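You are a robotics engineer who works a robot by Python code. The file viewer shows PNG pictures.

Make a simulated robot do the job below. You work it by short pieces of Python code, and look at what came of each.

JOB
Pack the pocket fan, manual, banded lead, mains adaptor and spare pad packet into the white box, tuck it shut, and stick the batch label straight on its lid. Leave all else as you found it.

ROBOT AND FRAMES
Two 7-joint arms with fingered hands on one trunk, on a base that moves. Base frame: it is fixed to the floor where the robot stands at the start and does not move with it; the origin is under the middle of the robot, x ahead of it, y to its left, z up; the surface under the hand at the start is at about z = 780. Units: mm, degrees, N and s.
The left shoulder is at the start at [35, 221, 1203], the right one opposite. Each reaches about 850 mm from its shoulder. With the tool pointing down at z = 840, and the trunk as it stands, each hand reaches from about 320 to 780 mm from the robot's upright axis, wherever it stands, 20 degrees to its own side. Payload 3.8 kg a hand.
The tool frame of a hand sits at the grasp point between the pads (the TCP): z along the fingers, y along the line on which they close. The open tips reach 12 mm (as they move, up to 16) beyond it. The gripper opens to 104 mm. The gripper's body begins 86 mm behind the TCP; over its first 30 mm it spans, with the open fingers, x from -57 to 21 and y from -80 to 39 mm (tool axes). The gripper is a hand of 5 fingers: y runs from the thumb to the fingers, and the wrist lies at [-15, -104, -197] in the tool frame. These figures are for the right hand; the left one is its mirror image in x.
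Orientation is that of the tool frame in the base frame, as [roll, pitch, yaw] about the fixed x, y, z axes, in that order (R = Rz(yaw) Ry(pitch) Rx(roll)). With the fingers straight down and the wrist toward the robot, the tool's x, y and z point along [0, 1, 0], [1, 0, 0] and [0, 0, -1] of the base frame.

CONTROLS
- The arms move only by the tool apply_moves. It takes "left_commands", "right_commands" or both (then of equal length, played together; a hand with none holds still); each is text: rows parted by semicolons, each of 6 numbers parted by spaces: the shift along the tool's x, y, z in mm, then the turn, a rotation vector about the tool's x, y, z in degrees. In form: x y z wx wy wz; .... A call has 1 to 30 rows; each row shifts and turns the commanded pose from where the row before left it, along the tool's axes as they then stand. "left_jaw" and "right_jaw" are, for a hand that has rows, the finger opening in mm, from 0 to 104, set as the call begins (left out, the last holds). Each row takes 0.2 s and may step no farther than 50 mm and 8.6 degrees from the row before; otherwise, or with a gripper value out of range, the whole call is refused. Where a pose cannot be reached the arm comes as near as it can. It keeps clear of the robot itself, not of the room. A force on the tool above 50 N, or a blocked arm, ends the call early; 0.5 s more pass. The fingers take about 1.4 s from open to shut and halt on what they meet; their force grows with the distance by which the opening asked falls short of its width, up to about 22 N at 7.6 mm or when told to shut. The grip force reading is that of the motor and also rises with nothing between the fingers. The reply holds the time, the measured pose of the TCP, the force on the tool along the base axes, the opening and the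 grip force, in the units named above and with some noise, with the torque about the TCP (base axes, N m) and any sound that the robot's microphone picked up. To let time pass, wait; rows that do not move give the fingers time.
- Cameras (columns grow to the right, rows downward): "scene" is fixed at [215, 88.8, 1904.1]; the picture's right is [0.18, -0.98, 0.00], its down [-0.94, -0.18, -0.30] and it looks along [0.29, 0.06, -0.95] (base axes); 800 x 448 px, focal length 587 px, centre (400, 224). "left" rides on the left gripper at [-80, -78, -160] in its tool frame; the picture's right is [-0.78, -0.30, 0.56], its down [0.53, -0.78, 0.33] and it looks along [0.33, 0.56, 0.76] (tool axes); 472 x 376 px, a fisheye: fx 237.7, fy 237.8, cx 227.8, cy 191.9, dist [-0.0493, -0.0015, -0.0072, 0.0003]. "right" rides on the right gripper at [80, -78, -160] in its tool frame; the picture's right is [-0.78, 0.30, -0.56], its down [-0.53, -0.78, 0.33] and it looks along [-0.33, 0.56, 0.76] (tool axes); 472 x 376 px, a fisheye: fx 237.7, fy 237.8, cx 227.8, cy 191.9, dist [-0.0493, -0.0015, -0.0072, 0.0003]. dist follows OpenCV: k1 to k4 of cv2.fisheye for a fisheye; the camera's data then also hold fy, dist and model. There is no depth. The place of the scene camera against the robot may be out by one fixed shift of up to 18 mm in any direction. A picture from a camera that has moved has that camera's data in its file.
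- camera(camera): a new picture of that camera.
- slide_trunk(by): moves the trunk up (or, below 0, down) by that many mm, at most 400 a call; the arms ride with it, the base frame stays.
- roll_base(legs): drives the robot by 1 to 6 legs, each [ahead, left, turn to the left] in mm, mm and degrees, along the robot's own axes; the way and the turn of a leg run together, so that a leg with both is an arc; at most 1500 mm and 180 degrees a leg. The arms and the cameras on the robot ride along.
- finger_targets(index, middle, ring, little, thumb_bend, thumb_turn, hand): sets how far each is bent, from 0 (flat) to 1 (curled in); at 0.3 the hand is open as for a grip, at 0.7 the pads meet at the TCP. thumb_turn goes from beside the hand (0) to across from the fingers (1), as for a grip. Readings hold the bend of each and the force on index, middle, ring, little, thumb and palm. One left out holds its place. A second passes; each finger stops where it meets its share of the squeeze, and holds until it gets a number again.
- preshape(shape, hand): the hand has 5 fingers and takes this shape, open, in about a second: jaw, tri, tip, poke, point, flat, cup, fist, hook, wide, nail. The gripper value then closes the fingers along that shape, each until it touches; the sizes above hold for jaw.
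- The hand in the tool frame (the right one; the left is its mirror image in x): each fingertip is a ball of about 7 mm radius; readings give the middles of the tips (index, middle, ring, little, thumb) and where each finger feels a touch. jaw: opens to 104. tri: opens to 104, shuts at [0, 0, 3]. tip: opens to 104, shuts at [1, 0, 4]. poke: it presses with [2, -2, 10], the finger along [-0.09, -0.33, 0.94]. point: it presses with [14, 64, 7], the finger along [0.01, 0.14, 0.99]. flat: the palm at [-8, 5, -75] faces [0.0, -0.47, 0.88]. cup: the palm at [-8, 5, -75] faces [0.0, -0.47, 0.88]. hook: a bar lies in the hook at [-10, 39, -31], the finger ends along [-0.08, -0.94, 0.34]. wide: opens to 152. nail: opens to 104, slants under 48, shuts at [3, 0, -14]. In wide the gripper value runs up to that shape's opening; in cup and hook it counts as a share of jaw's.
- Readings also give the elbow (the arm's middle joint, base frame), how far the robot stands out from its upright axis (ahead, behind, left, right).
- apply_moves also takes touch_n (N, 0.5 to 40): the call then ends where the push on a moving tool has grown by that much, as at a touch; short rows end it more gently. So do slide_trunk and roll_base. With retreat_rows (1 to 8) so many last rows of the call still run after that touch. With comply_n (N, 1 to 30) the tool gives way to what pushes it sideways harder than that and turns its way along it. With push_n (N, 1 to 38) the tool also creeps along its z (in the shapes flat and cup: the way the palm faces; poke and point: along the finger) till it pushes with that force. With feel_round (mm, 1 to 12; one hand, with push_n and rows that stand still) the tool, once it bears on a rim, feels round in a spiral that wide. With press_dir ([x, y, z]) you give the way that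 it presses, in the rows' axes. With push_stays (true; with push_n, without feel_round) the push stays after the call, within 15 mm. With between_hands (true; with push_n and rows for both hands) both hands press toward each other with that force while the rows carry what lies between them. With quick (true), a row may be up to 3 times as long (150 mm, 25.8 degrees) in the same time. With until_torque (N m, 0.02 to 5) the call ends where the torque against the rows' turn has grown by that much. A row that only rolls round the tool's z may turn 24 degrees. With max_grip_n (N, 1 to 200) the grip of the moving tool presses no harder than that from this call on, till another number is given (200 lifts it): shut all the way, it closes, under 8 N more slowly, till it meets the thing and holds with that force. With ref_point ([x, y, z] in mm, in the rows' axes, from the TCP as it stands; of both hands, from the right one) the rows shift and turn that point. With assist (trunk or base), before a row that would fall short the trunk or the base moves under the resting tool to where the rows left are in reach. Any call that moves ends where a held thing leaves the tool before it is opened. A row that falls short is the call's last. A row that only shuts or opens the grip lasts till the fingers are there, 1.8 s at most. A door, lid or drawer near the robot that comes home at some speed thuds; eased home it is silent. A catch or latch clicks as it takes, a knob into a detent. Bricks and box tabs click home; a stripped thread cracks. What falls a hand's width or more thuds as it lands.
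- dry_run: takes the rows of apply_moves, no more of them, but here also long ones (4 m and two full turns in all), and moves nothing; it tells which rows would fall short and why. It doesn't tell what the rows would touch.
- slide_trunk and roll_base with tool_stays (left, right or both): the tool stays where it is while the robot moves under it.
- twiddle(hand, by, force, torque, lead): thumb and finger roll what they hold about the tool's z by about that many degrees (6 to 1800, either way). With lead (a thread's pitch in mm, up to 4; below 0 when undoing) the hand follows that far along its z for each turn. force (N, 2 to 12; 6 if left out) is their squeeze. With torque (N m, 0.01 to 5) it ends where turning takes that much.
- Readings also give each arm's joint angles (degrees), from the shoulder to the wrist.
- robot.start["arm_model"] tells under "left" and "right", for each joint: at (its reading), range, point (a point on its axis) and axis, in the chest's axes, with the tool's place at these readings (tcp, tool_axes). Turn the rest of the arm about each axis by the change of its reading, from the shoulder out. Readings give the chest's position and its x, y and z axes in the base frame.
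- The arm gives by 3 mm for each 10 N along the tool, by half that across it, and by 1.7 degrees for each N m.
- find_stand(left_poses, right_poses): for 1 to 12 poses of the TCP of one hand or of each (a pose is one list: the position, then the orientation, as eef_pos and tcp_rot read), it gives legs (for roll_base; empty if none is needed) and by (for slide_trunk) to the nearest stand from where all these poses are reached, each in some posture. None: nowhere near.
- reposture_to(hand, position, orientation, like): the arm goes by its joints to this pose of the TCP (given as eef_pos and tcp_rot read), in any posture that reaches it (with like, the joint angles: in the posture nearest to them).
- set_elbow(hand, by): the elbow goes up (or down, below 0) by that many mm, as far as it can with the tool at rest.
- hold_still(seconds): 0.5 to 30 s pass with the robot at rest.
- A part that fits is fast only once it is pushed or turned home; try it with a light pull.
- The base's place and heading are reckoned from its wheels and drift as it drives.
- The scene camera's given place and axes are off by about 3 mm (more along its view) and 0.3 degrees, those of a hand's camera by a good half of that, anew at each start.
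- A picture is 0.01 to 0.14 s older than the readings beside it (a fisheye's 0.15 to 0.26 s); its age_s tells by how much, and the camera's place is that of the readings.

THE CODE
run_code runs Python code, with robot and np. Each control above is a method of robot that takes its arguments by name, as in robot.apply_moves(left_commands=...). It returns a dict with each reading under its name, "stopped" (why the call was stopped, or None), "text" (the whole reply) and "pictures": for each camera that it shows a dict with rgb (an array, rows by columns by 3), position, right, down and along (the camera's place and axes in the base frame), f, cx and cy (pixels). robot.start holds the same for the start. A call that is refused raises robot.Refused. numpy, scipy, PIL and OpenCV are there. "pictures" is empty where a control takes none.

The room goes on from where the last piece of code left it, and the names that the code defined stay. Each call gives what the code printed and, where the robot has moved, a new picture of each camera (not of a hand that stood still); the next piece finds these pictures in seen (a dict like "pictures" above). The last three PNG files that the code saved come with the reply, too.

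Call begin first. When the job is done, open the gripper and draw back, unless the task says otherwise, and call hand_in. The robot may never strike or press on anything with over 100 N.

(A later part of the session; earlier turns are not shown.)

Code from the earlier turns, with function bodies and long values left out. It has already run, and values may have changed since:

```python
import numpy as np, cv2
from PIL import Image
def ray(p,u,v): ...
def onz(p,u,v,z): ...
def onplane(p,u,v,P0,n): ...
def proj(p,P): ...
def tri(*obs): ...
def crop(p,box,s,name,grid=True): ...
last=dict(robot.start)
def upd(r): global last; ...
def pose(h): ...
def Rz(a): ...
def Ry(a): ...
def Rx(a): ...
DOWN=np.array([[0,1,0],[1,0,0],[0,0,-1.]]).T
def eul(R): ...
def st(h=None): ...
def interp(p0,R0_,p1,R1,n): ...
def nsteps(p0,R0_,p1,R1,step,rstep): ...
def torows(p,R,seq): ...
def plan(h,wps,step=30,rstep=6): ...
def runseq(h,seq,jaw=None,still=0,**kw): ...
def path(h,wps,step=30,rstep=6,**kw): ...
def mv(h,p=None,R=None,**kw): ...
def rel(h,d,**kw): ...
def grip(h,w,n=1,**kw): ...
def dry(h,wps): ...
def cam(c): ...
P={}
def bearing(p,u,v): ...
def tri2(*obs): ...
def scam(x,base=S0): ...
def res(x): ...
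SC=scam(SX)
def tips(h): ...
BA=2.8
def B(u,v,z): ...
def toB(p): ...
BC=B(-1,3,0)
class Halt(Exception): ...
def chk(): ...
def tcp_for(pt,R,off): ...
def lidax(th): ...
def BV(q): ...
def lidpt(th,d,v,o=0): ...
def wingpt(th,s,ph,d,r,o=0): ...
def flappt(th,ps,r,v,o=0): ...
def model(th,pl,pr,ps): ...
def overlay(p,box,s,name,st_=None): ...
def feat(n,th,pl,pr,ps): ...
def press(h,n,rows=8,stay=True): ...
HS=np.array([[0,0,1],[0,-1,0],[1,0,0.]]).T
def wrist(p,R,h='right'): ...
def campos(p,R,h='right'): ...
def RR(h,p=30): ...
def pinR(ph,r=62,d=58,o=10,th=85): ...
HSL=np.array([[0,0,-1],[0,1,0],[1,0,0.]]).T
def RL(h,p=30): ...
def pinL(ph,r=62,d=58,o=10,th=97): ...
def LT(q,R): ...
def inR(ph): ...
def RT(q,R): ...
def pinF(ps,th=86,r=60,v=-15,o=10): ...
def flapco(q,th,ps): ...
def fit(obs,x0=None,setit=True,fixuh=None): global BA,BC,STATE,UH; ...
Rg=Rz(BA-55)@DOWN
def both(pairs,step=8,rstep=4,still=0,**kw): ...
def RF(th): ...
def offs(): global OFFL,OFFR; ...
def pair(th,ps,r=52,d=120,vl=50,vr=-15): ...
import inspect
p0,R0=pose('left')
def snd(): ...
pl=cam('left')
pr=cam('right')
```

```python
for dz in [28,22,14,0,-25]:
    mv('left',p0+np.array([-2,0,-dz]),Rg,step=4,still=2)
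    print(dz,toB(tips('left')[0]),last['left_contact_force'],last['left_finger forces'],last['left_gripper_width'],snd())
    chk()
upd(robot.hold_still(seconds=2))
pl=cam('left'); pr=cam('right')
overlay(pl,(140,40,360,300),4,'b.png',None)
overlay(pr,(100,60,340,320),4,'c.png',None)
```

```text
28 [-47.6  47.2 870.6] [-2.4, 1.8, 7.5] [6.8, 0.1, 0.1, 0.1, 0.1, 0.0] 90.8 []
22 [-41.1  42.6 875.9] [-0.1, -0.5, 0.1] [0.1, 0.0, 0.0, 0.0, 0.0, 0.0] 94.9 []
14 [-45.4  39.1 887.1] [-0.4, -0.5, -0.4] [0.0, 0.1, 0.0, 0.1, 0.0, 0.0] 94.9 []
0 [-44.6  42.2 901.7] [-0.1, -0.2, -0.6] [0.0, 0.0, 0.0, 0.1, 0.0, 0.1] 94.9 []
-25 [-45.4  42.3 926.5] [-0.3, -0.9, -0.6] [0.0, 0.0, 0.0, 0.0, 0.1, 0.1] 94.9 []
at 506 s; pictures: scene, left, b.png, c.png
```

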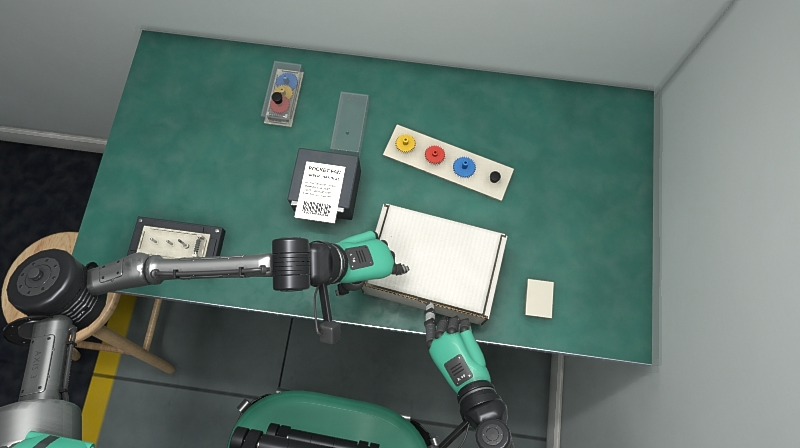

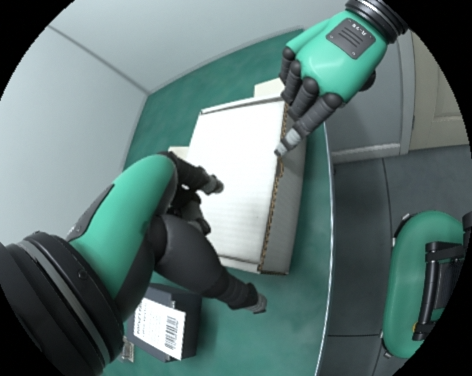

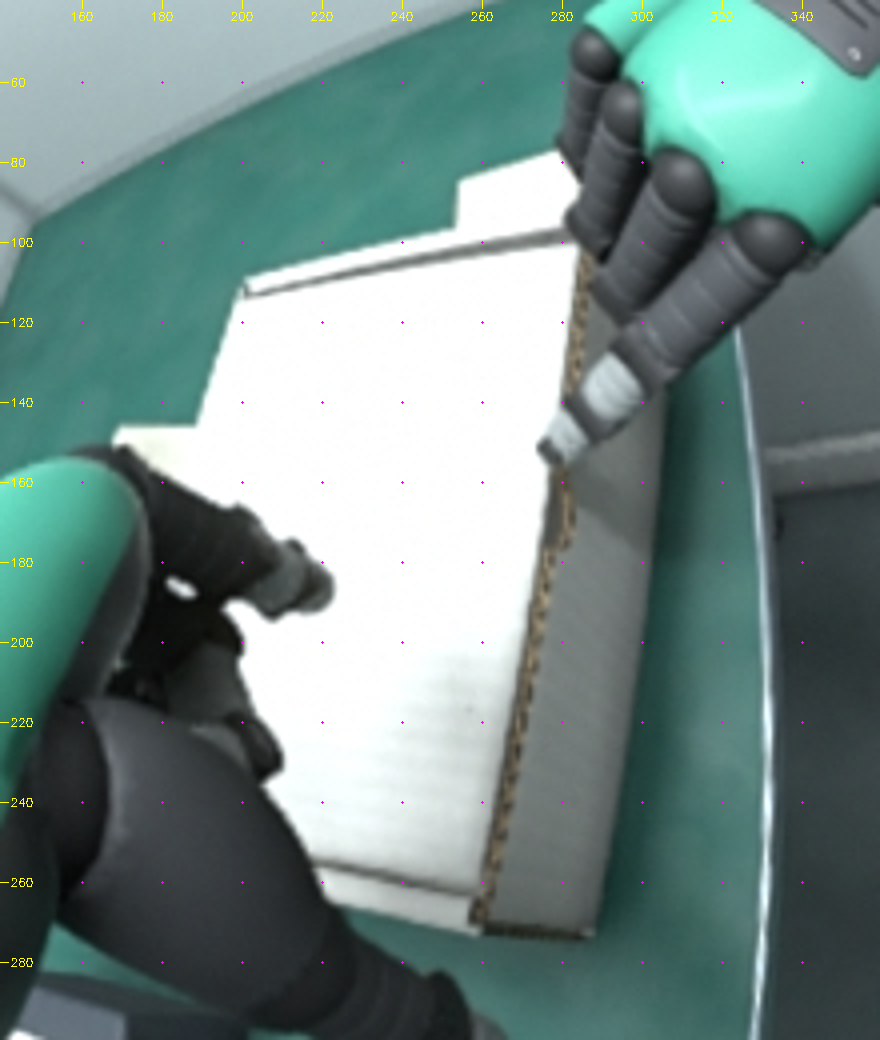

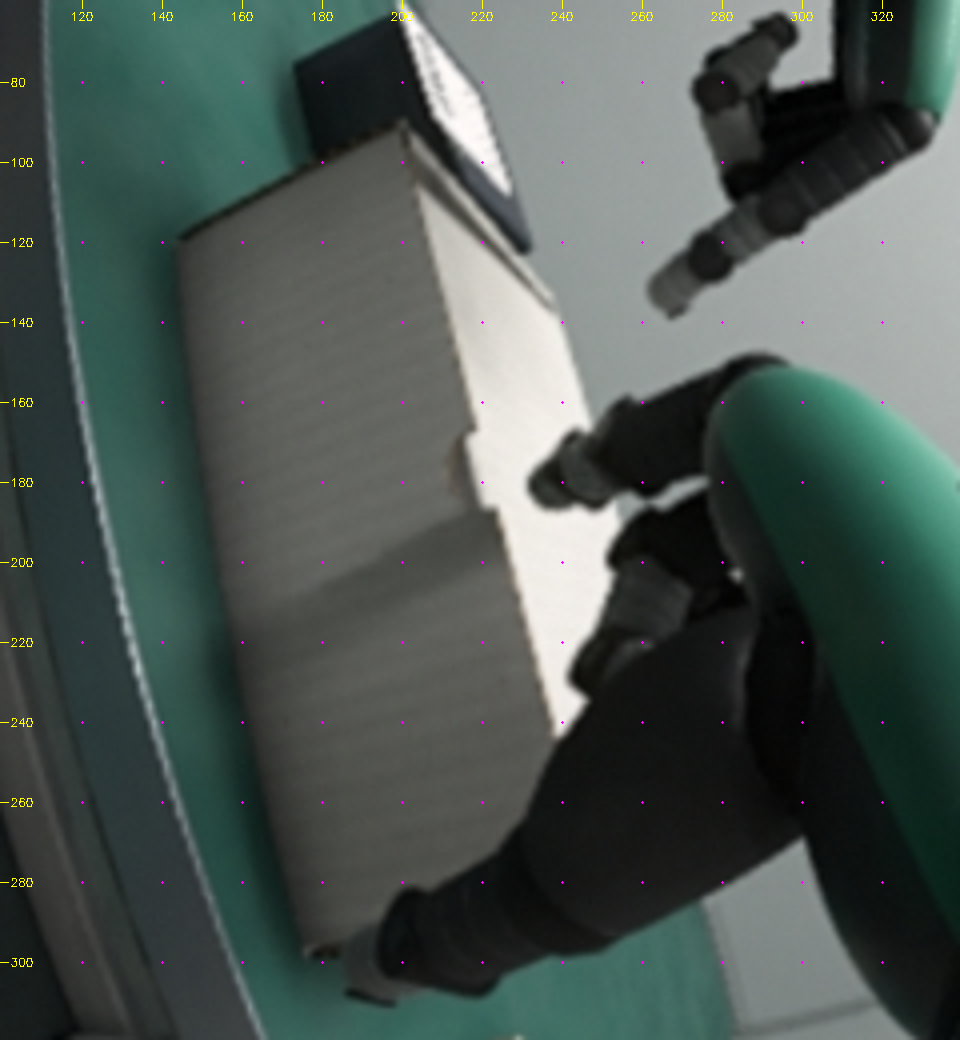

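```python
pR,RR_=pose('right')
wps=[(pR+np.array([5,0,50]),Rz(BA)@Ry(-25)@Rz(52)@DOWN),(np.array([400,-20,990]),Rz(40)@DOWN),(np.array([400,-90,1000]),Rz(20)@DOWN)]
dry('right',wps)
path('right',wps,step=20,rstep=5); st('right')
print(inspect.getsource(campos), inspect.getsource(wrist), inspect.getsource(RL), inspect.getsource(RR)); print(HSL,HS)
```

```text
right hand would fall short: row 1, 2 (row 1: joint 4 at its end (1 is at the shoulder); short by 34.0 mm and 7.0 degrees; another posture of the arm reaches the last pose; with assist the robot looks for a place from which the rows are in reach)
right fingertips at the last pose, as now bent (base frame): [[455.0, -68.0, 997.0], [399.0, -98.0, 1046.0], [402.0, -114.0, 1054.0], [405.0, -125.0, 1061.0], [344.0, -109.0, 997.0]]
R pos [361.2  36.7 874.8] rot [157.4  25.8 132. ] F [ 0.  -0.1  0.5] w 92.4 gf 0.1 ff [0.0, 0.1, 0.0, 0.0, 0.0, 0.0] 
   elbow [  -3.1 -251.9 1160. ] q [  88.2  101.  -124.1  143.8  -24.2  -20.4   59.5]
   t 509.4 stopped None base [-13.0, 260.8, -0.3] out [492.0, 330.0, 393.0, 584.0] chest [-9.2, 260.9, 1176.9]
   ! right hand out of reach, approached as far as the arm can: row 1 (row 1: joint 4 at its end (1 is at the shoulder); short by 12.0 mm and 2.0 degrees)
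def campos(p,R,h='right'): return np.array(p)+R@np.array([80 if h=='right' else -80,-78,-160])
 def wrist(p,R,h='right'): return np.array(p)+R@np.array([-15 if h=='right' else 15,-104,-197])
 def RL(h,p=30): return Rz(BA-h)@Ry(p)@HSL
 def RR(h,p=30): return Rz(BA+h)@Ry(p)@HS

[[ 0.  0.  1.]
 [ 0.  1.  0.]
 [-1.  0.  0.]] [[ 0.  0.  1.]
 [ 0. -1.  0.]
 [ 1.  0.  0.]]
at 510 s; pictures: scene, right
```

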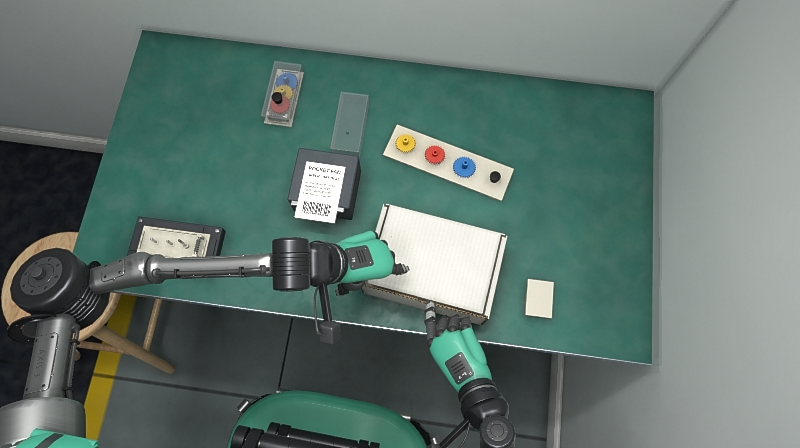

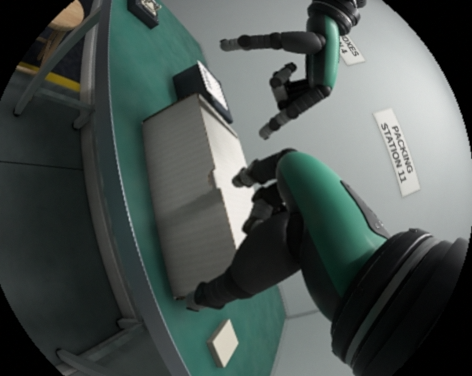

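```python
upd(robot.slide_trunk(by=60)); st()
pR,RR_=pose('right')
wps=[(pR+np.array([25,-10,10]),Rz(BA)@Ry(-15)@Rz(52)@DOWN),(np.array([410,-30,990]),Rz(40)@DOWN),(np.array([400,-90,1000]),Rz(20)@DOWN)]
r=dry('right',wps)
if 'every row' in r['text']:
    path('right',wps,step=20,rstep=5); st('right')
```

```text
L pos [415.1 178.9 989.9] rot [-179.9    0.3   30.5] F [-0.4  0.   0.4] w 94.9 gf 0.1 ff [0.0, 0.1, 0.1, 0.1, 0.1, 0.0] 
   elbow [ 255.5  567.  1092. ] q [ 59.5  22.4 -62.8 107.1  54.7 -73.3  12.7]
R pos [362.6  37.1 932.2] rot [157.3  25.8 132. ] F [ 0.5  0.2 -1. ] w 92.4 gf 0.0 ff [0.0, 0.1, 0.1, 0.0, 0.1, 0.0] 
   elbow [  12.3 -254.3 1240.6] q [ 50.7  96.1 -89.5 141.  -30.1 -22.6  70.4]
   t 512.9 stopped None base [-13.1, 260.8, -0.3] out [493.0, 330.0, 375.0, 582.0] chest [-24.5, 260.4, 1237.6]
every row is in reach
right fingertips at the last pose, as now bent (base frame): [[455.0, -70.0, 1000.0], [399.0, -100.0, 1049.0], [401.0, -116.0, 1057.0], [404.0, -127.0, 1064.0], [344.0, -111.0, 1000.0]]
R pos [ 399.3  -89.6 1001.8] rot [-179.9    0.1  109.8] F [0.  0.2 0.7] w 92.4 gf 0.0 ff [0.0, 0.0, 0.0, 0.1, 0.0, 0.0] 
   elbow [   2.8 -251.1 1270.7] q [ 50.3 100.8 -57.1 124.3  85.3 -41.3   8.5]
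   t 516.5 stopped None base [-13.0, 260.8, -0.3] out [492.0, 330.0, 375.0, 580.0] chest [-24.7, 260.5, 1237.5]
at 517 s; pictures: scene, right, left
```

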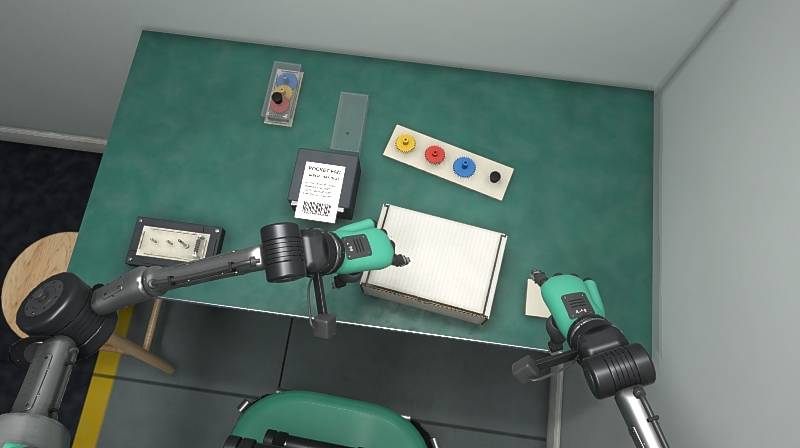

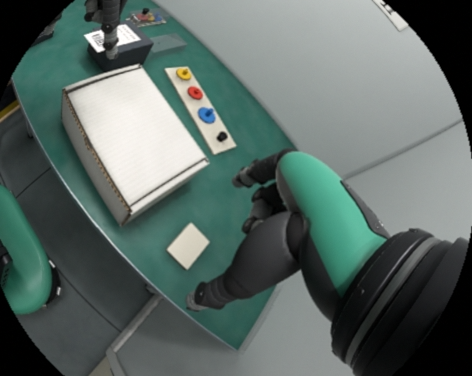

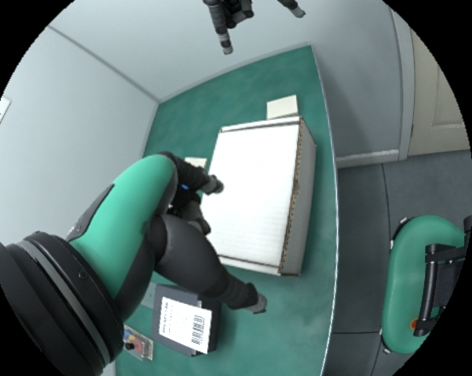

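```python
wps=[(np.array([430,270,1010]),Rz(-30)@DOWN),(np.array([470,350,990]),Ry(-20)@DOWN)]
r=dry('left',wps)
if 'every row' in r['text']:
    path('left',wps,step=25,rstep=6); 
    upd(robot.slide_trunk(by=-70)); st()
    P['lab1']=cam('left'); P['s_closed']=cam('scene')
    crop(P['lab1'],(120,40,400,300),4,'b.png')
    crop(P['s_closed'],(280,135,530,335),4,'a.png')
```

```text
every row is in reach
left fingertips at the last pose, as now bent (base frame): [[522.0, 351.0, 1005.0], [451.0, 359.0, 1034.0], [444.0, 376.0, 1041.0], [441.0, 387.0, 1046.0], [414.0, 351.0, 969.0]]
L pos [468.9 351.3 922.2] rot [160.   -0.2  90. ] F [-1.3  0.5 -0.5] w 94.9 gf 0.0 ff [0.1, 0.1, 0.0, 0.1, 0.0, 0.0] 
   elbow [133.5 595.8 910.1] q [ 23.5  26.5 -37.1 132.2  -7.  -85.4  44.5]
R pos [398.8 -91.  932.8] rot [180.    0.3 110.1] F [ 0.3  0.4 -0.5] w 92.4 gf 0.1 ff [0.0, 0.0, 0.0, 0.0, 0.0, 0.0] 
   elbow [  15.4 -243.9 1236.6] q [ 39.  108.9 -45.7 127.8  90.  -33.9   8.2]
   t 523.3 stopped None base [-13.0, 260.8, -0.3] out [543.0, 330.0, 402.0, 575.0] chest [-4.4, 260.8, 1165.6]
at 524 s; pictures: scene, right, left, b.png, a.png
```

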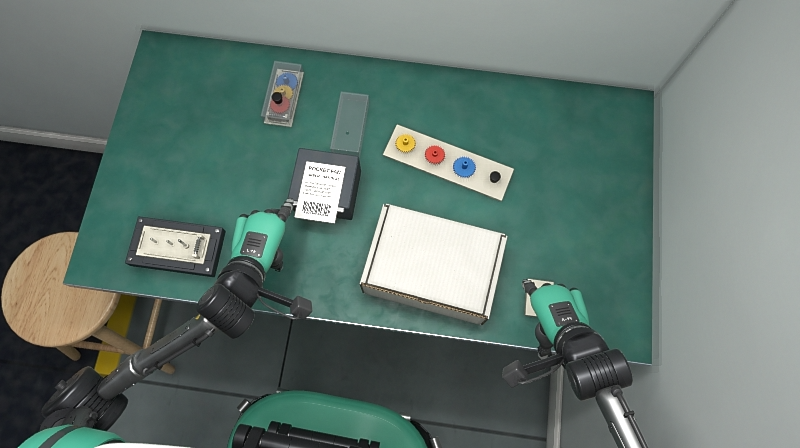

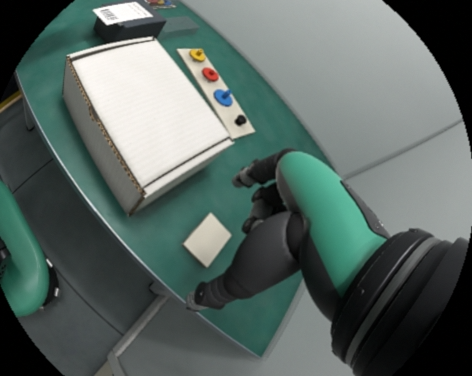

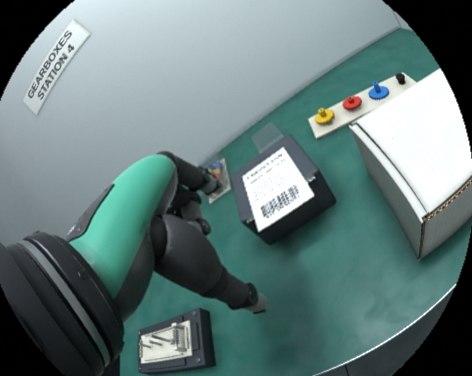

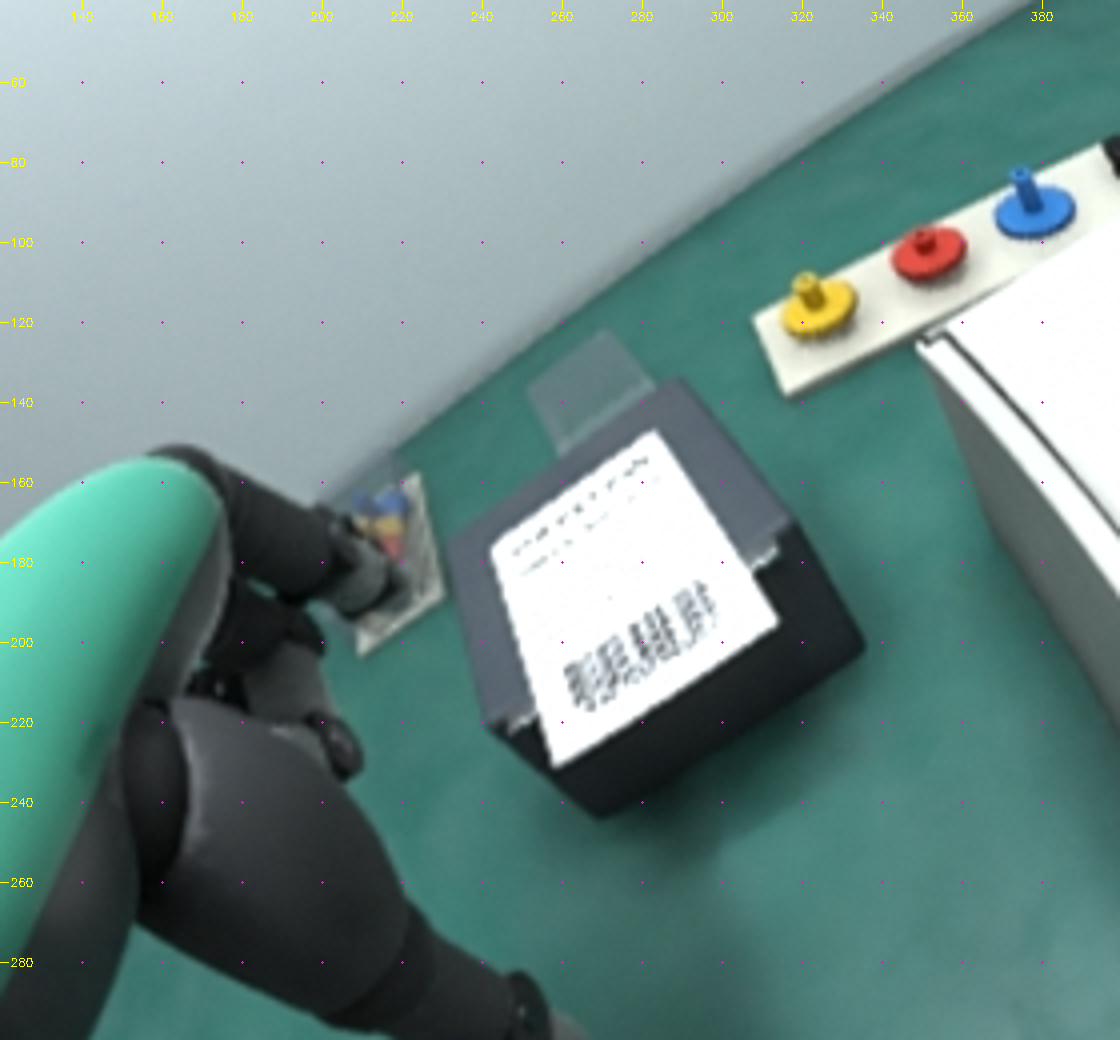

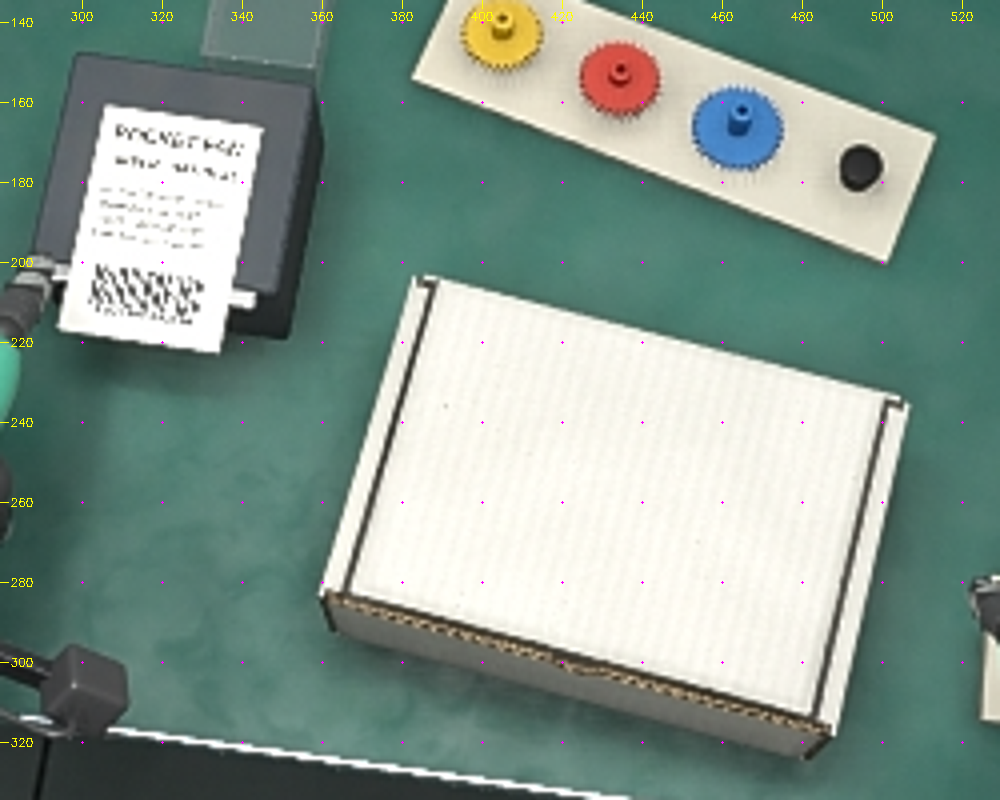

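```python
L=P['lab1']
for n,a,b in [('NL',(258,231),(294,216.8)),('NR',(313.5,195),(334.3,222.5)),('FL',(242.3,177),(305.5,160.8)),('FR',(283,147.3),(345.3,166.5)),('barR',(313.7,177),(343.5,209.5)),('prFR',(317.5,171),(348.5,208)),('prFRb',(335.3,201),(351.5,219))]:
    print(n,tri((L,*a),(SC,*b)))
for n,a,b in [('boxBL',(348.7,125),(383.3,203.5))]:
    print(n,tri((L,*a),(SC,*b)))
for n,uv in [('BL',(383.3,203.5)),('BR',(506.8,235.8)),('FR',(487.8,318)),('FL',(359.3,283))]:
    q=onz(SC,*uv,870.5); print(n,q,toB(q))
print(last['left_fingertips'])
```

```text
NL (array([522.5, 359.4, 855.6]), [0.7, 0.7])
NR (array([525.1, 283.2, 855.1]), [0.1, 0.1])
FL (array([638.2, 364.3, 854. ]), [1.1, 1.1])
FR (array([639.8, 286.4, 855. ]), [0.3, 0.3])
barR (array([555. , 272.4, 849.9]), [0.2, 0.2])
prFR (array([559.6, 264.1, 850.2]), [0.2, 0.2])
prFRb (array([558.9, 263.7, 785.1]), [0.2, 0.2])
boxBL (array([573.2, 198.4, 870.5]), [0.3, 0.3])
BL [573.3 198.6 870.5] [ 80.1 117.8 870.5]
BR [552.3 -35.5 870.5] [  77.9 -117.2  870.5]
FR [397.3 -21.9 870.5] [ -77.7 -116.1  870.5]
FL [417.8 212.3 870.5] [-76.  119.  870.5]
[[-0.9, 54.1, 4.2], [7.5, -2.8, -47.2], [24.9, -6.5, -56.1], [36.4, -8.1, -61.7], [0.1, -59.9, 1.1]]
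at 524 s; pictures: none, as the robot has not moved
```

```python
BC=BC+Rz(BA)@np.array([1.1,0.9,0]); BA=-5.05
print([ (j['range']) for j in robot.start['arm_model']['left']['joints']] if 'joints' in robot.start['arm_model']['left'] else robot.start['arm_model']['left'])
mv('left',np.array([450,340,930]),Ry(-35)@DOWN,step=20,rstep=5)
upd(robot.preshape(shape='tri',hand='left'))
for w in [40,25,0]:
    grip('left',w); print(w,last['left_gripper_width'],last['left_fingertips'],last['left_finger forces'])
P['t1']=cam('left'); crop(P['t1'],(140,120,320,300),5,'b.png')
RLAB=Rz(2)@Ry(-70)@DOWN
dry('left',[(np.array([470,321,880]),RLAB),(np.array([490,321,856]),RLAB),(np.array([535,321,856]),RLAB)])
st('left')
```

```text
{'at': [2.66, 69.48, 21.97, 138.18, 65.4, -89.54, 37.63], 'range': [[-66.0, 170.0], [-23.0, 147.0], [-147.0, 147.0], [2.0, 144.0], [-164.0, 164.0], [-115.0, 115.0], [-172.0, 172.0]], 'point': [[39.8, 152.0, 0.3], [39.8, 221.0, 0.3], [41.2, 303.0, -30.4], [71.5, 498.4, -90.3], [154.3, 455.7, -33.7], [286.9, 319.5, 83.0], [323.6, 319.5, 42.0]], 'axis': [[0.0, -1.0, -0.0001], [0.9989, 0.0, 0.0465], [-0.0163, -0.9366, 0.3501], [0.4141, -0.325, -0.8502], [-0.5947, 0.6105, -0.523], [-0.4542, -0.792, -0.4081], [-0.6681, -0.0003, 0.7441]], 'slides': [False, False, False, False, False, False, False], 'tcp': [407.9, 304.6, -104.6], 'tool_axes': [[-0.0002, 1.0, 0.0002], [0.9963, 0.0001, 0.0858], [0.0858, 0.0002, -0.9963]]}
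40 40.0 [[-8.3, 26.9, 3.9], [8.5, 27.0, 4.6], [24.7, -7.2, -54.8], [37.3, -7.7, -61.9], [0.0, -27.4, 2.6]] [0.0, 0.1, 0.0, 0.0, 0.0, 0.0]
25 26.5 [[-9.1, 19.5, 4.4], [9.1, 18.4, 3.7], [25.0, -7.3, -56.1], [36.2, -7.6, -62.8], [0.4, -20.6, 1.7]] [0.1, 0.0, 0.0, 0.0, 0.0, 0.0]
0 0.0 [[-9.0, 4.6, 4.3], [9.4, 2.1, 3.5], [25.0, -7.3, -56.1], [36.2, -7.6, -62.8], [0.0, -6.8, 2.7]] [0.0, 0.1, 0.0, 0.0, 0.0, 0.1]
every row is in reach
left fingertips at the last pose, as now bent (base frame): [[540.0, 316.0, 858.0], [538.0, 330.0, 856.0], [473.0, 343.0, 871.0], [468.0, 355.0, 872.0], [536.0, 322.0, 854.0]]
L pos [450.3 339.3 928.3] rot [144.9  -0.4  90.1] F [ 0.7  1.2 -0.1] w 0.0 gf 12.0 ff [0.0, 0.1, 0.0, 0.0, 0.0, 0.1] 
   elbow [ 89.8 611.2 908.4] q [ 14.9  30.7 -44.  136.8 -29.3 -74.1  54.2]
   t 534.3 stopped None base [-13.0, 260.8, -0.3] out [486.0, 330.0, 421.0, 575.0] chest [-4.1, 260.8, 1165.6]
at 535 s; pictures: scene, left, b.png
```

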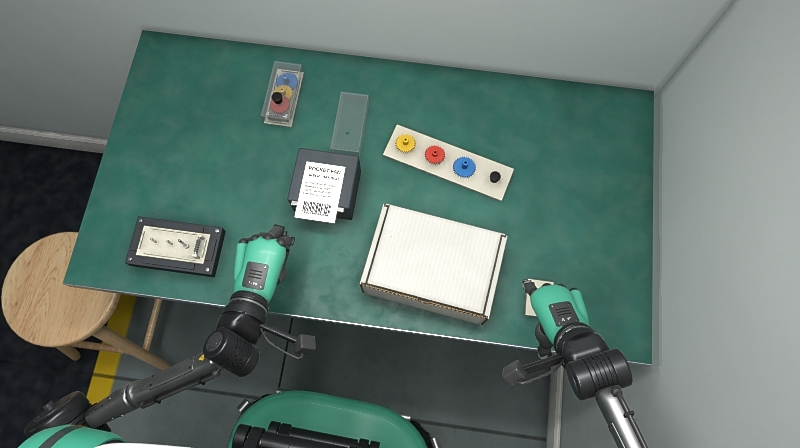

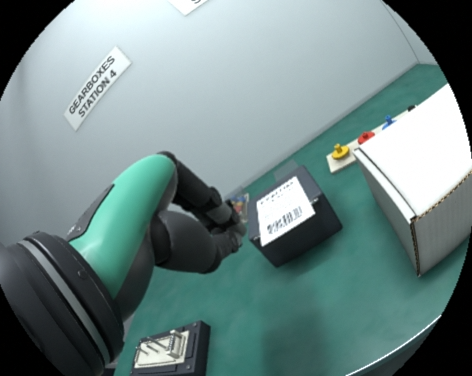

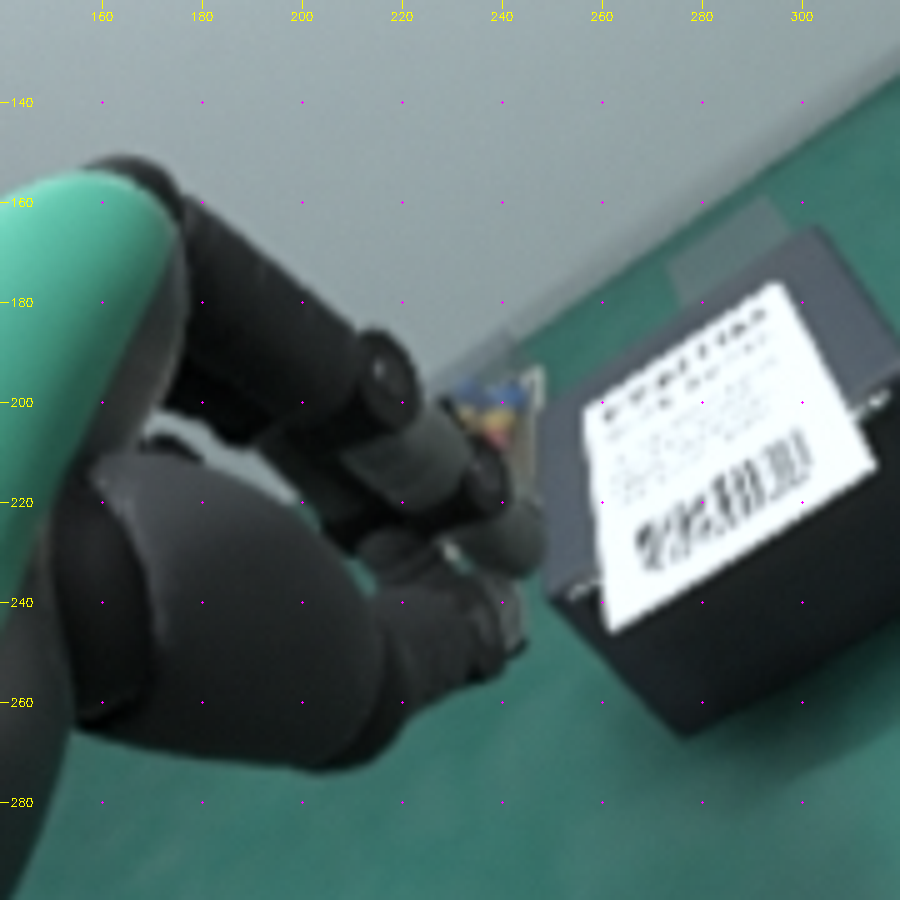

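```python
grip('left',32)
path('left',[(np.array([470,322,885]),RLAB),(np.array([495,321,860]),RLAB)],step=15,rstep=4,still=2); chk()
st('left')
P['g0']=cam('left'); crop(P['g0'],(180,140,360,320),5,'b.png')
def mark(p,box,s,name,pts,col=(255,0,0),closed=True):
    a=np.array(Image.open(name)).copy()
    pp=p if p.get('model')=='fisheye' else SC
    q=[]
    pts=[np.array(x,float) for x in pts]
    for x,y in zip(pts,pts[1:]+([pts[0]] if closed else [])):
        for t in np.linspace(0,1,8): q.append((proj(pp,x+(y-x)*t)-box[:2]+.5)*s)
    cv2.polylines(a,[np.array(q).astype(np.int32)],False,col,1,cv2.LINE_AA); Image.fromarray(a).save(name)
LAB=[(522.5,359.4,855.4),(525.1,283.2,855.2),(639.8,286.4,855),(638,363.5,855)]
mark(P['g0'],(180,140,360,320),5,'b.png',LAB)
print(tips('left'))
```

```text
L pos [495.9 320.7 859.9] rot [110.    0.5  91.8] F [-0.2 -0.7 -0.1] w 32.3 gf 0.1 ff [0.0, 0.1, 0.1, 0.0, 0.0, 0.1] 
   elbow [ 81.6 587.7 894.1] q [ 13.5  26.1 -55.7 101.8 -93.4 -61.2 107.9]
   t 542.0 stopped None base [-13.0, 260.8, -0.3] out [528.0, 330.0, 402.0, 575.0] chest [-4.1, 260.8, 1165.6]
[[506.6 313.3 880.6]
 [507.3 329.1 879.8]
 [440.8 344.4 872.2]
 [433.2 355.1 873.9]
 [491.  320.  836.2]]
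at 543 s; pictures: scene, left, b.png
```

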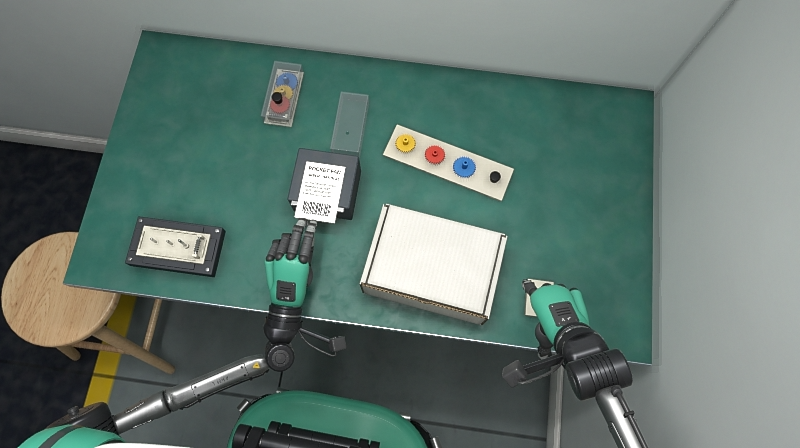

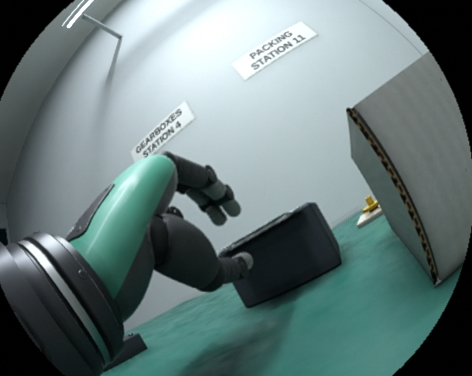

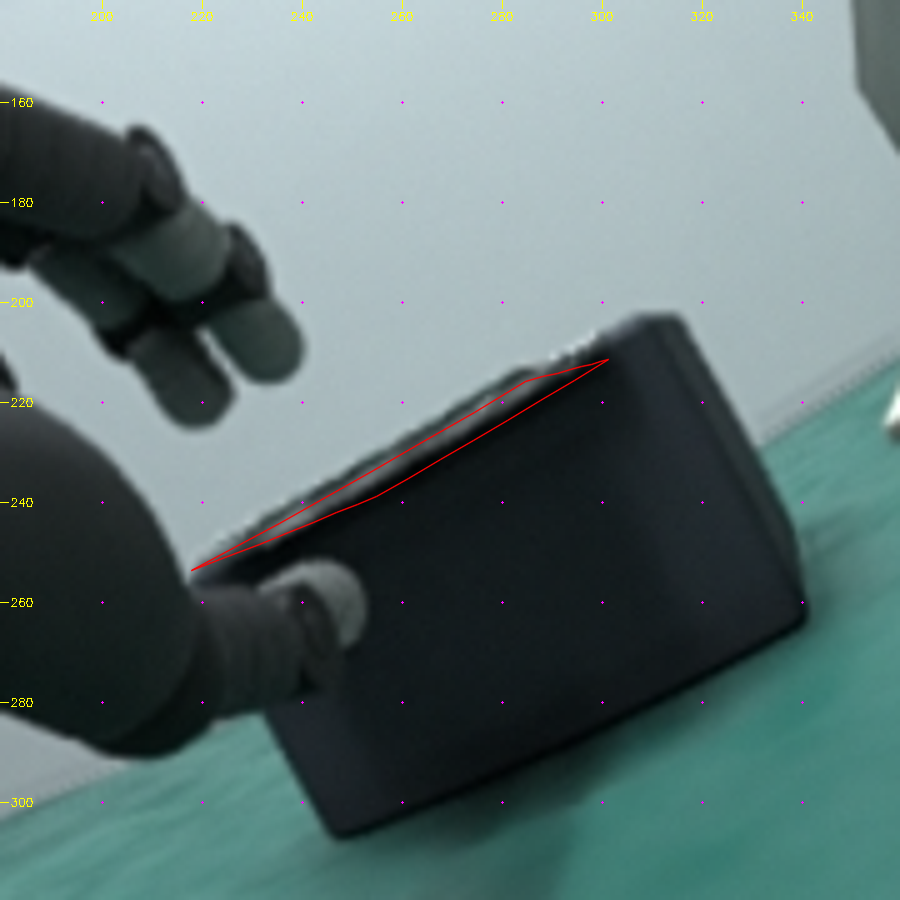

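```python
mv('left',np.array([535,321.5,858]),RLAB,step=8,still=2,touch_n=3); st('left')
P['g1']=cam('left'); crop(P['g1'],(180,140,360,320),5,'b.png')
mark(P['g1'],(180,140,360,320),5,'b.png',LAB)
s=cam('scene'); crop(s,(270,140,380,260),7,'a.png')
print(tips('left'))
```

```text
L pos [535.2 321.5 858.2] rot [110.2   0.   92.4] F [-0.1  0.  -0.5] w 32.3 gf 0.0 ff [0.0, 0.1, 0.0, 0.1, 0.1, 0.0] 
   elbow [105.5 575.2 892.8] q [ 18.1  23.1 -54.2  95.6 -91.9 -58.4 108.8]
   t 546.8 stopped None base [-13.0, 260.8, -0.3] out [567.0, 330.0, 389.0, 575.0] chest [-4.1, 260.8, 1165.6]
[[546.1 314.  878.8]
 [546.5 329.9 878.1]
 [479.9 344.5 870.9]
 [472.2 355.1 872.8]
 [530.2 321.  834.6]]
at 548 s; pictures: scene, left, b.png, a.png
```

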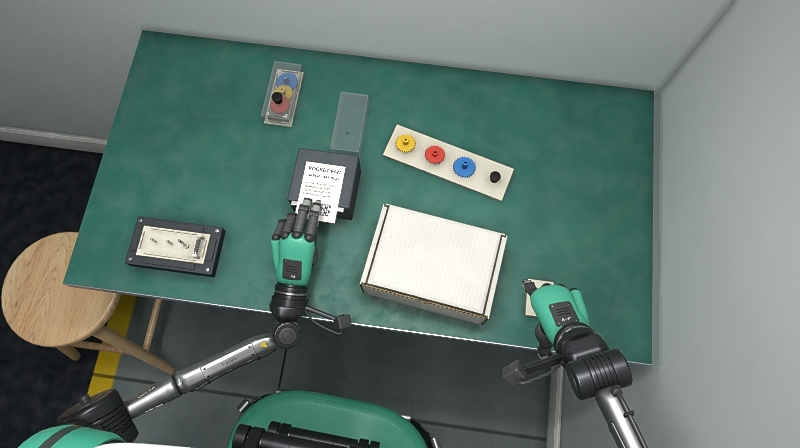

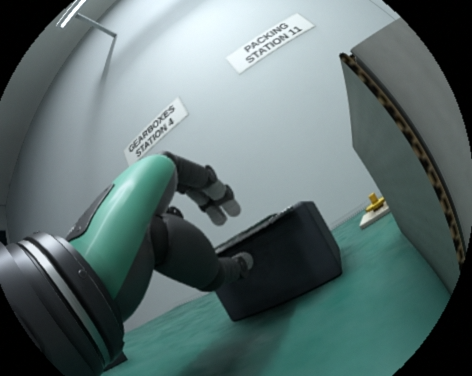

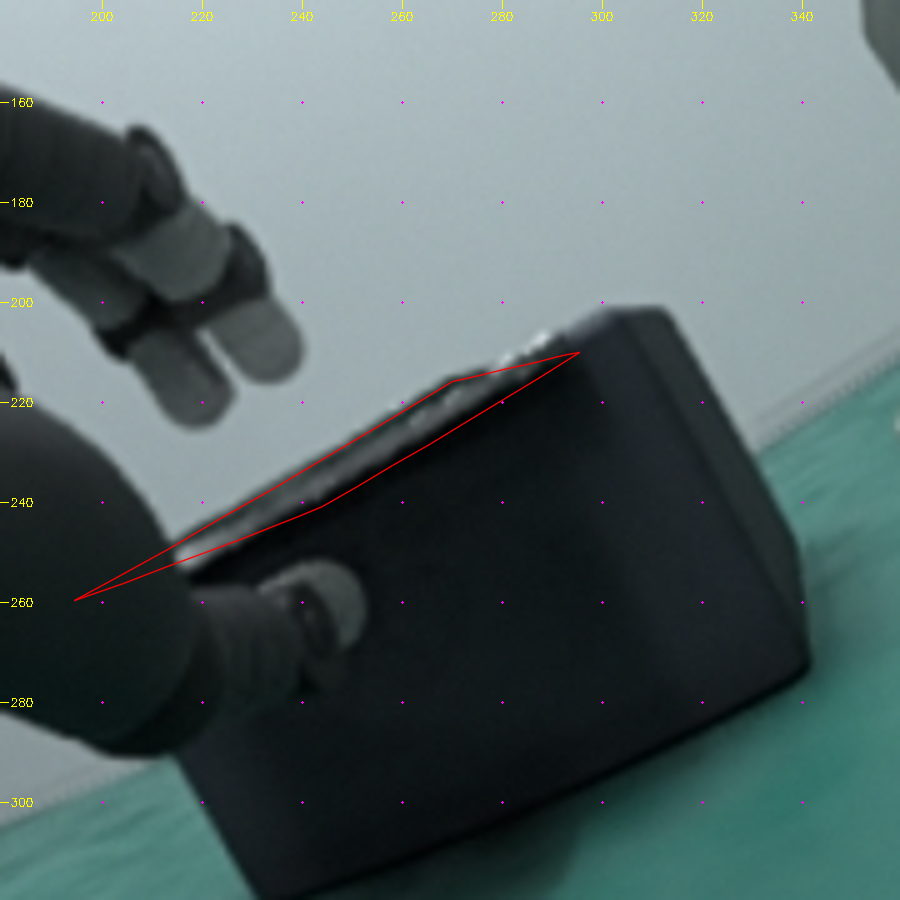

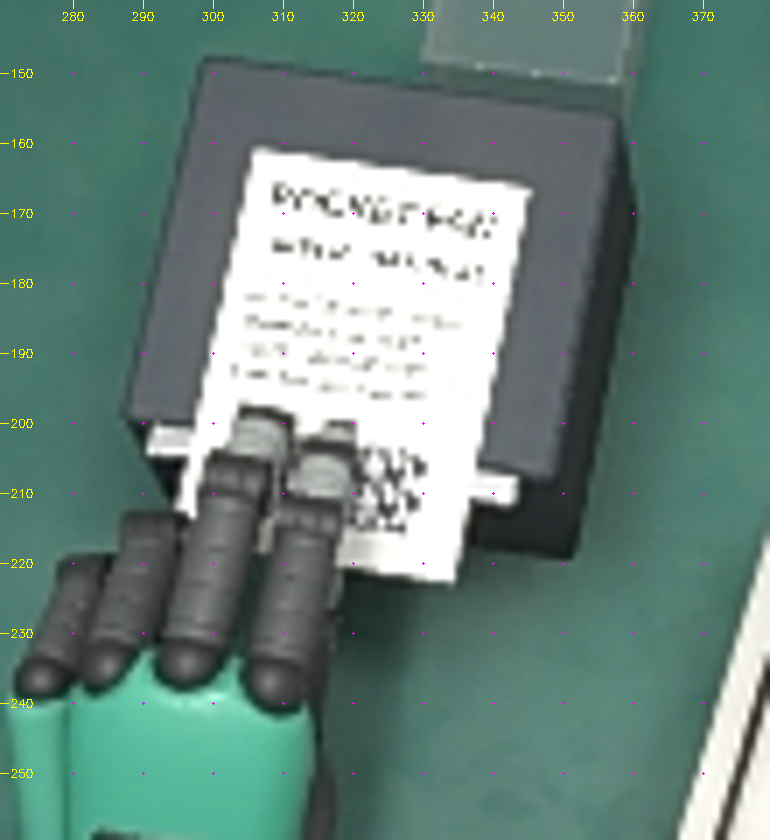

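```python
mv('left',np.array([536,321.5,857.5]),RLAB,step=8,still=1)
grip('left',14,max_grip_n=6); print(last['left_gripper_width'],last['left_fingertips'],last['left_finger forces'])
grip('left',0,max_grip_n=6); st('left'); print(last['left_fingertips'])
P['g2']=cam('left'); crop(P['g2'],(180,140,360,320),5,'b.png')
mark(P['g2'],(180,140,360,320),5,'b.png',LAB)
s=cam('scene'); crop(s,(270,140,380,260),7,'a.png')
print(tips('left'))
```

```text
16.2 [[-8.0, 11.8, 3.1], [8.8, 11.5, 3.4], [24.8, -6.3, -56.9], [35.9, -7.8, -63.8], [-0.1, -10.3, 0.9]] [0.0, 0.1, 0.0, 0.0, 0.1, 0.1]
L pos [534.3 322.1 858.6] rot [109.5  -0.1  92. ] F [0.6 0.2 1.7] w 3.3 gf 6.3 ff [1.3, 2.8, 0.0, 0.0, 2.4, 0.0] 
   elbow [103.9 575.8 893.8] q [ 18.4  23.4 -54.5  95.1 -92.6 -58.3 110.1]
   t 554.5 stopped None base [-13.0, 260.8, -0.3] out [562.0, 330.0, 391.0, 575.0] chest [-4.1, 260.8, 1165.6]
   ! left_touch: [[-8.4, -1.1, 5.5], [8.3, -1.0, 5.1], -, -, [0.1, -3.4, 0.0]]
[[-7.6, 4.9, 2.6], [8.6, 4.3, 4.6], [24.8, -7.1, -59.1], [36.0, -7.9, -64.8], [-0.4, -9.2, 1.4]]
[[538.6 314.6 862.3]
 [539.8 330.9 861.1]
 [475.4 344.8 871.7]
 [469.4 355.8 872.8]
 [532.6 321.7 849.5]]
at 556 s; pictures: scene, left, b.png, a.png
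```

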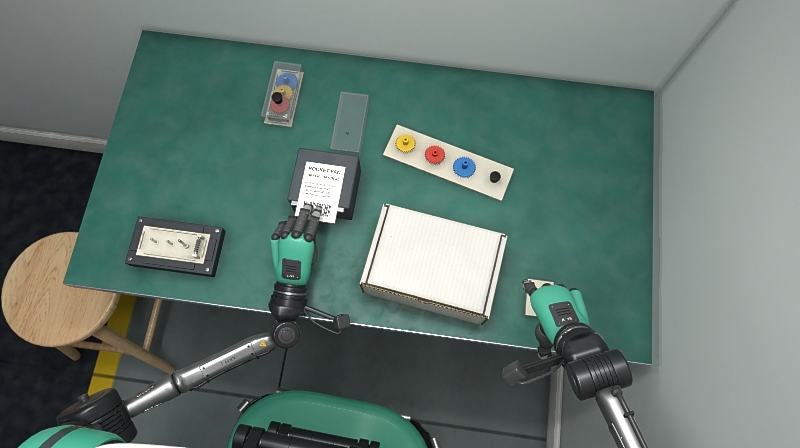

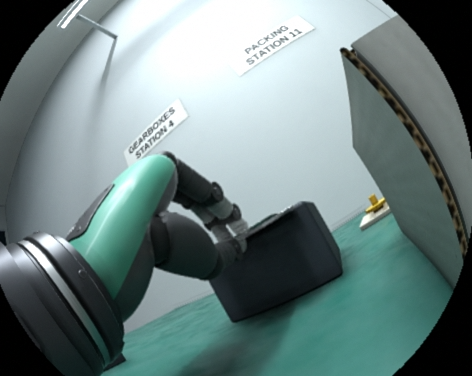

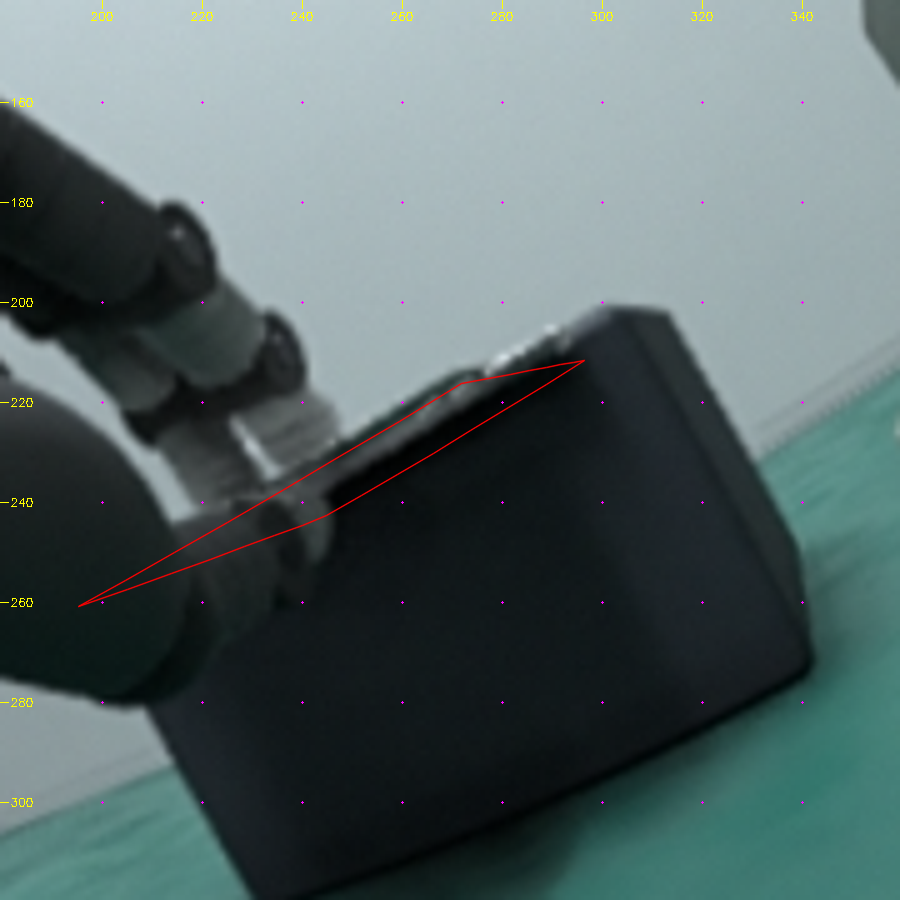

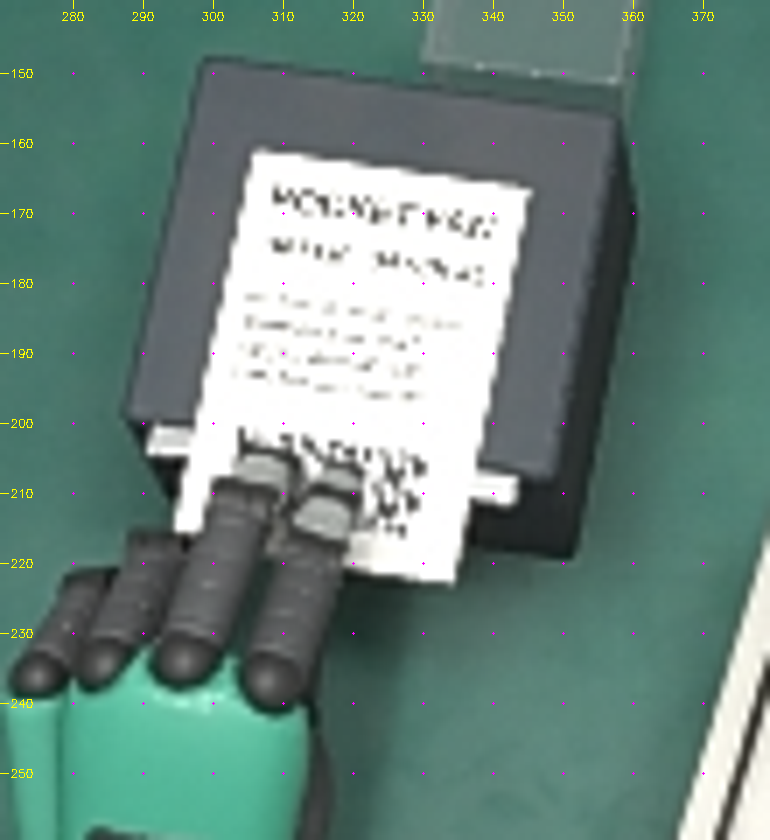

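```python
pg,_=pose('left')
for dz in [3,6,10,15]:
    mv('left',np.array([535.5,321.5,857.5+dz]),RLAB,step=2,still=2)
    print(dz,last['left_eef_pos'],last['left_contact_force'],last['left_finger forces'],last['left_gripper_width'],snd(),last['stopped'])
    if abs(last['left_contact_force'][2])>5 or last['stopped']: break
st('left')
P['g3']=cam('left'); crop(P['g3'],(180,140,360,320),5,'b.png')
mark(P['g3'],(180,140,360,320),5,'b.png',LAB)
s=cam('scene'); crop(s,(270,140,380,260),7,'a.png')
```

```text
3 [535.3, 322.1, 858.7] [-2.2, 1.3, 0.5] [1.6, 2.7, 0.1, 0.0, 4.0, 0.1] 0.6 [] None
6 [537.0, 322.0, 863.4] [0.0, -0.1, 0.8] [1.8, 3.1, 0.0, 0.0, 4.6, 0.1] 0.0 [] None
10 [535.5, 319.3, 868.2] [1.2, 0.5, 0.1] [1.8, 2.8, 0.0, 0.1, 4.3, 0.0] 0.0 [] None
15 [535.7, 322.8, 872.1] [-0.3, -0.1, 0.7] [1.8, 2.7, 0.1, 0.0, 4.3, 0.0] 0.0 [] None
L pos [535.7 322.8 872.1] rot [110.   -0.1  92.4] F [-0.3 -0.1  0.7] w 0.0 gf 6.5 ff [1.8, 2.7, 0.1, 0.0, 4.3, 0.0] 
   elbow [104.6 577.9 892.5] q [ 18.   23.6 -53.3  98.1 -90.5 -57.6 106.6]
   t 562.7 stopped None base [-13.0, 260.8, -0.3] out [562.0, 330.0, 391.0, 575.0] chest [-4.1, 260.8, 1165.6]
   ! left_touch: [[-7.9, -1.5, 5.4], [7.9, -3.0, 4.7], -, -, [0.3, -4.6, 1.2]]
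at 564 s; pictures: scene, left, b.png, a.png
```

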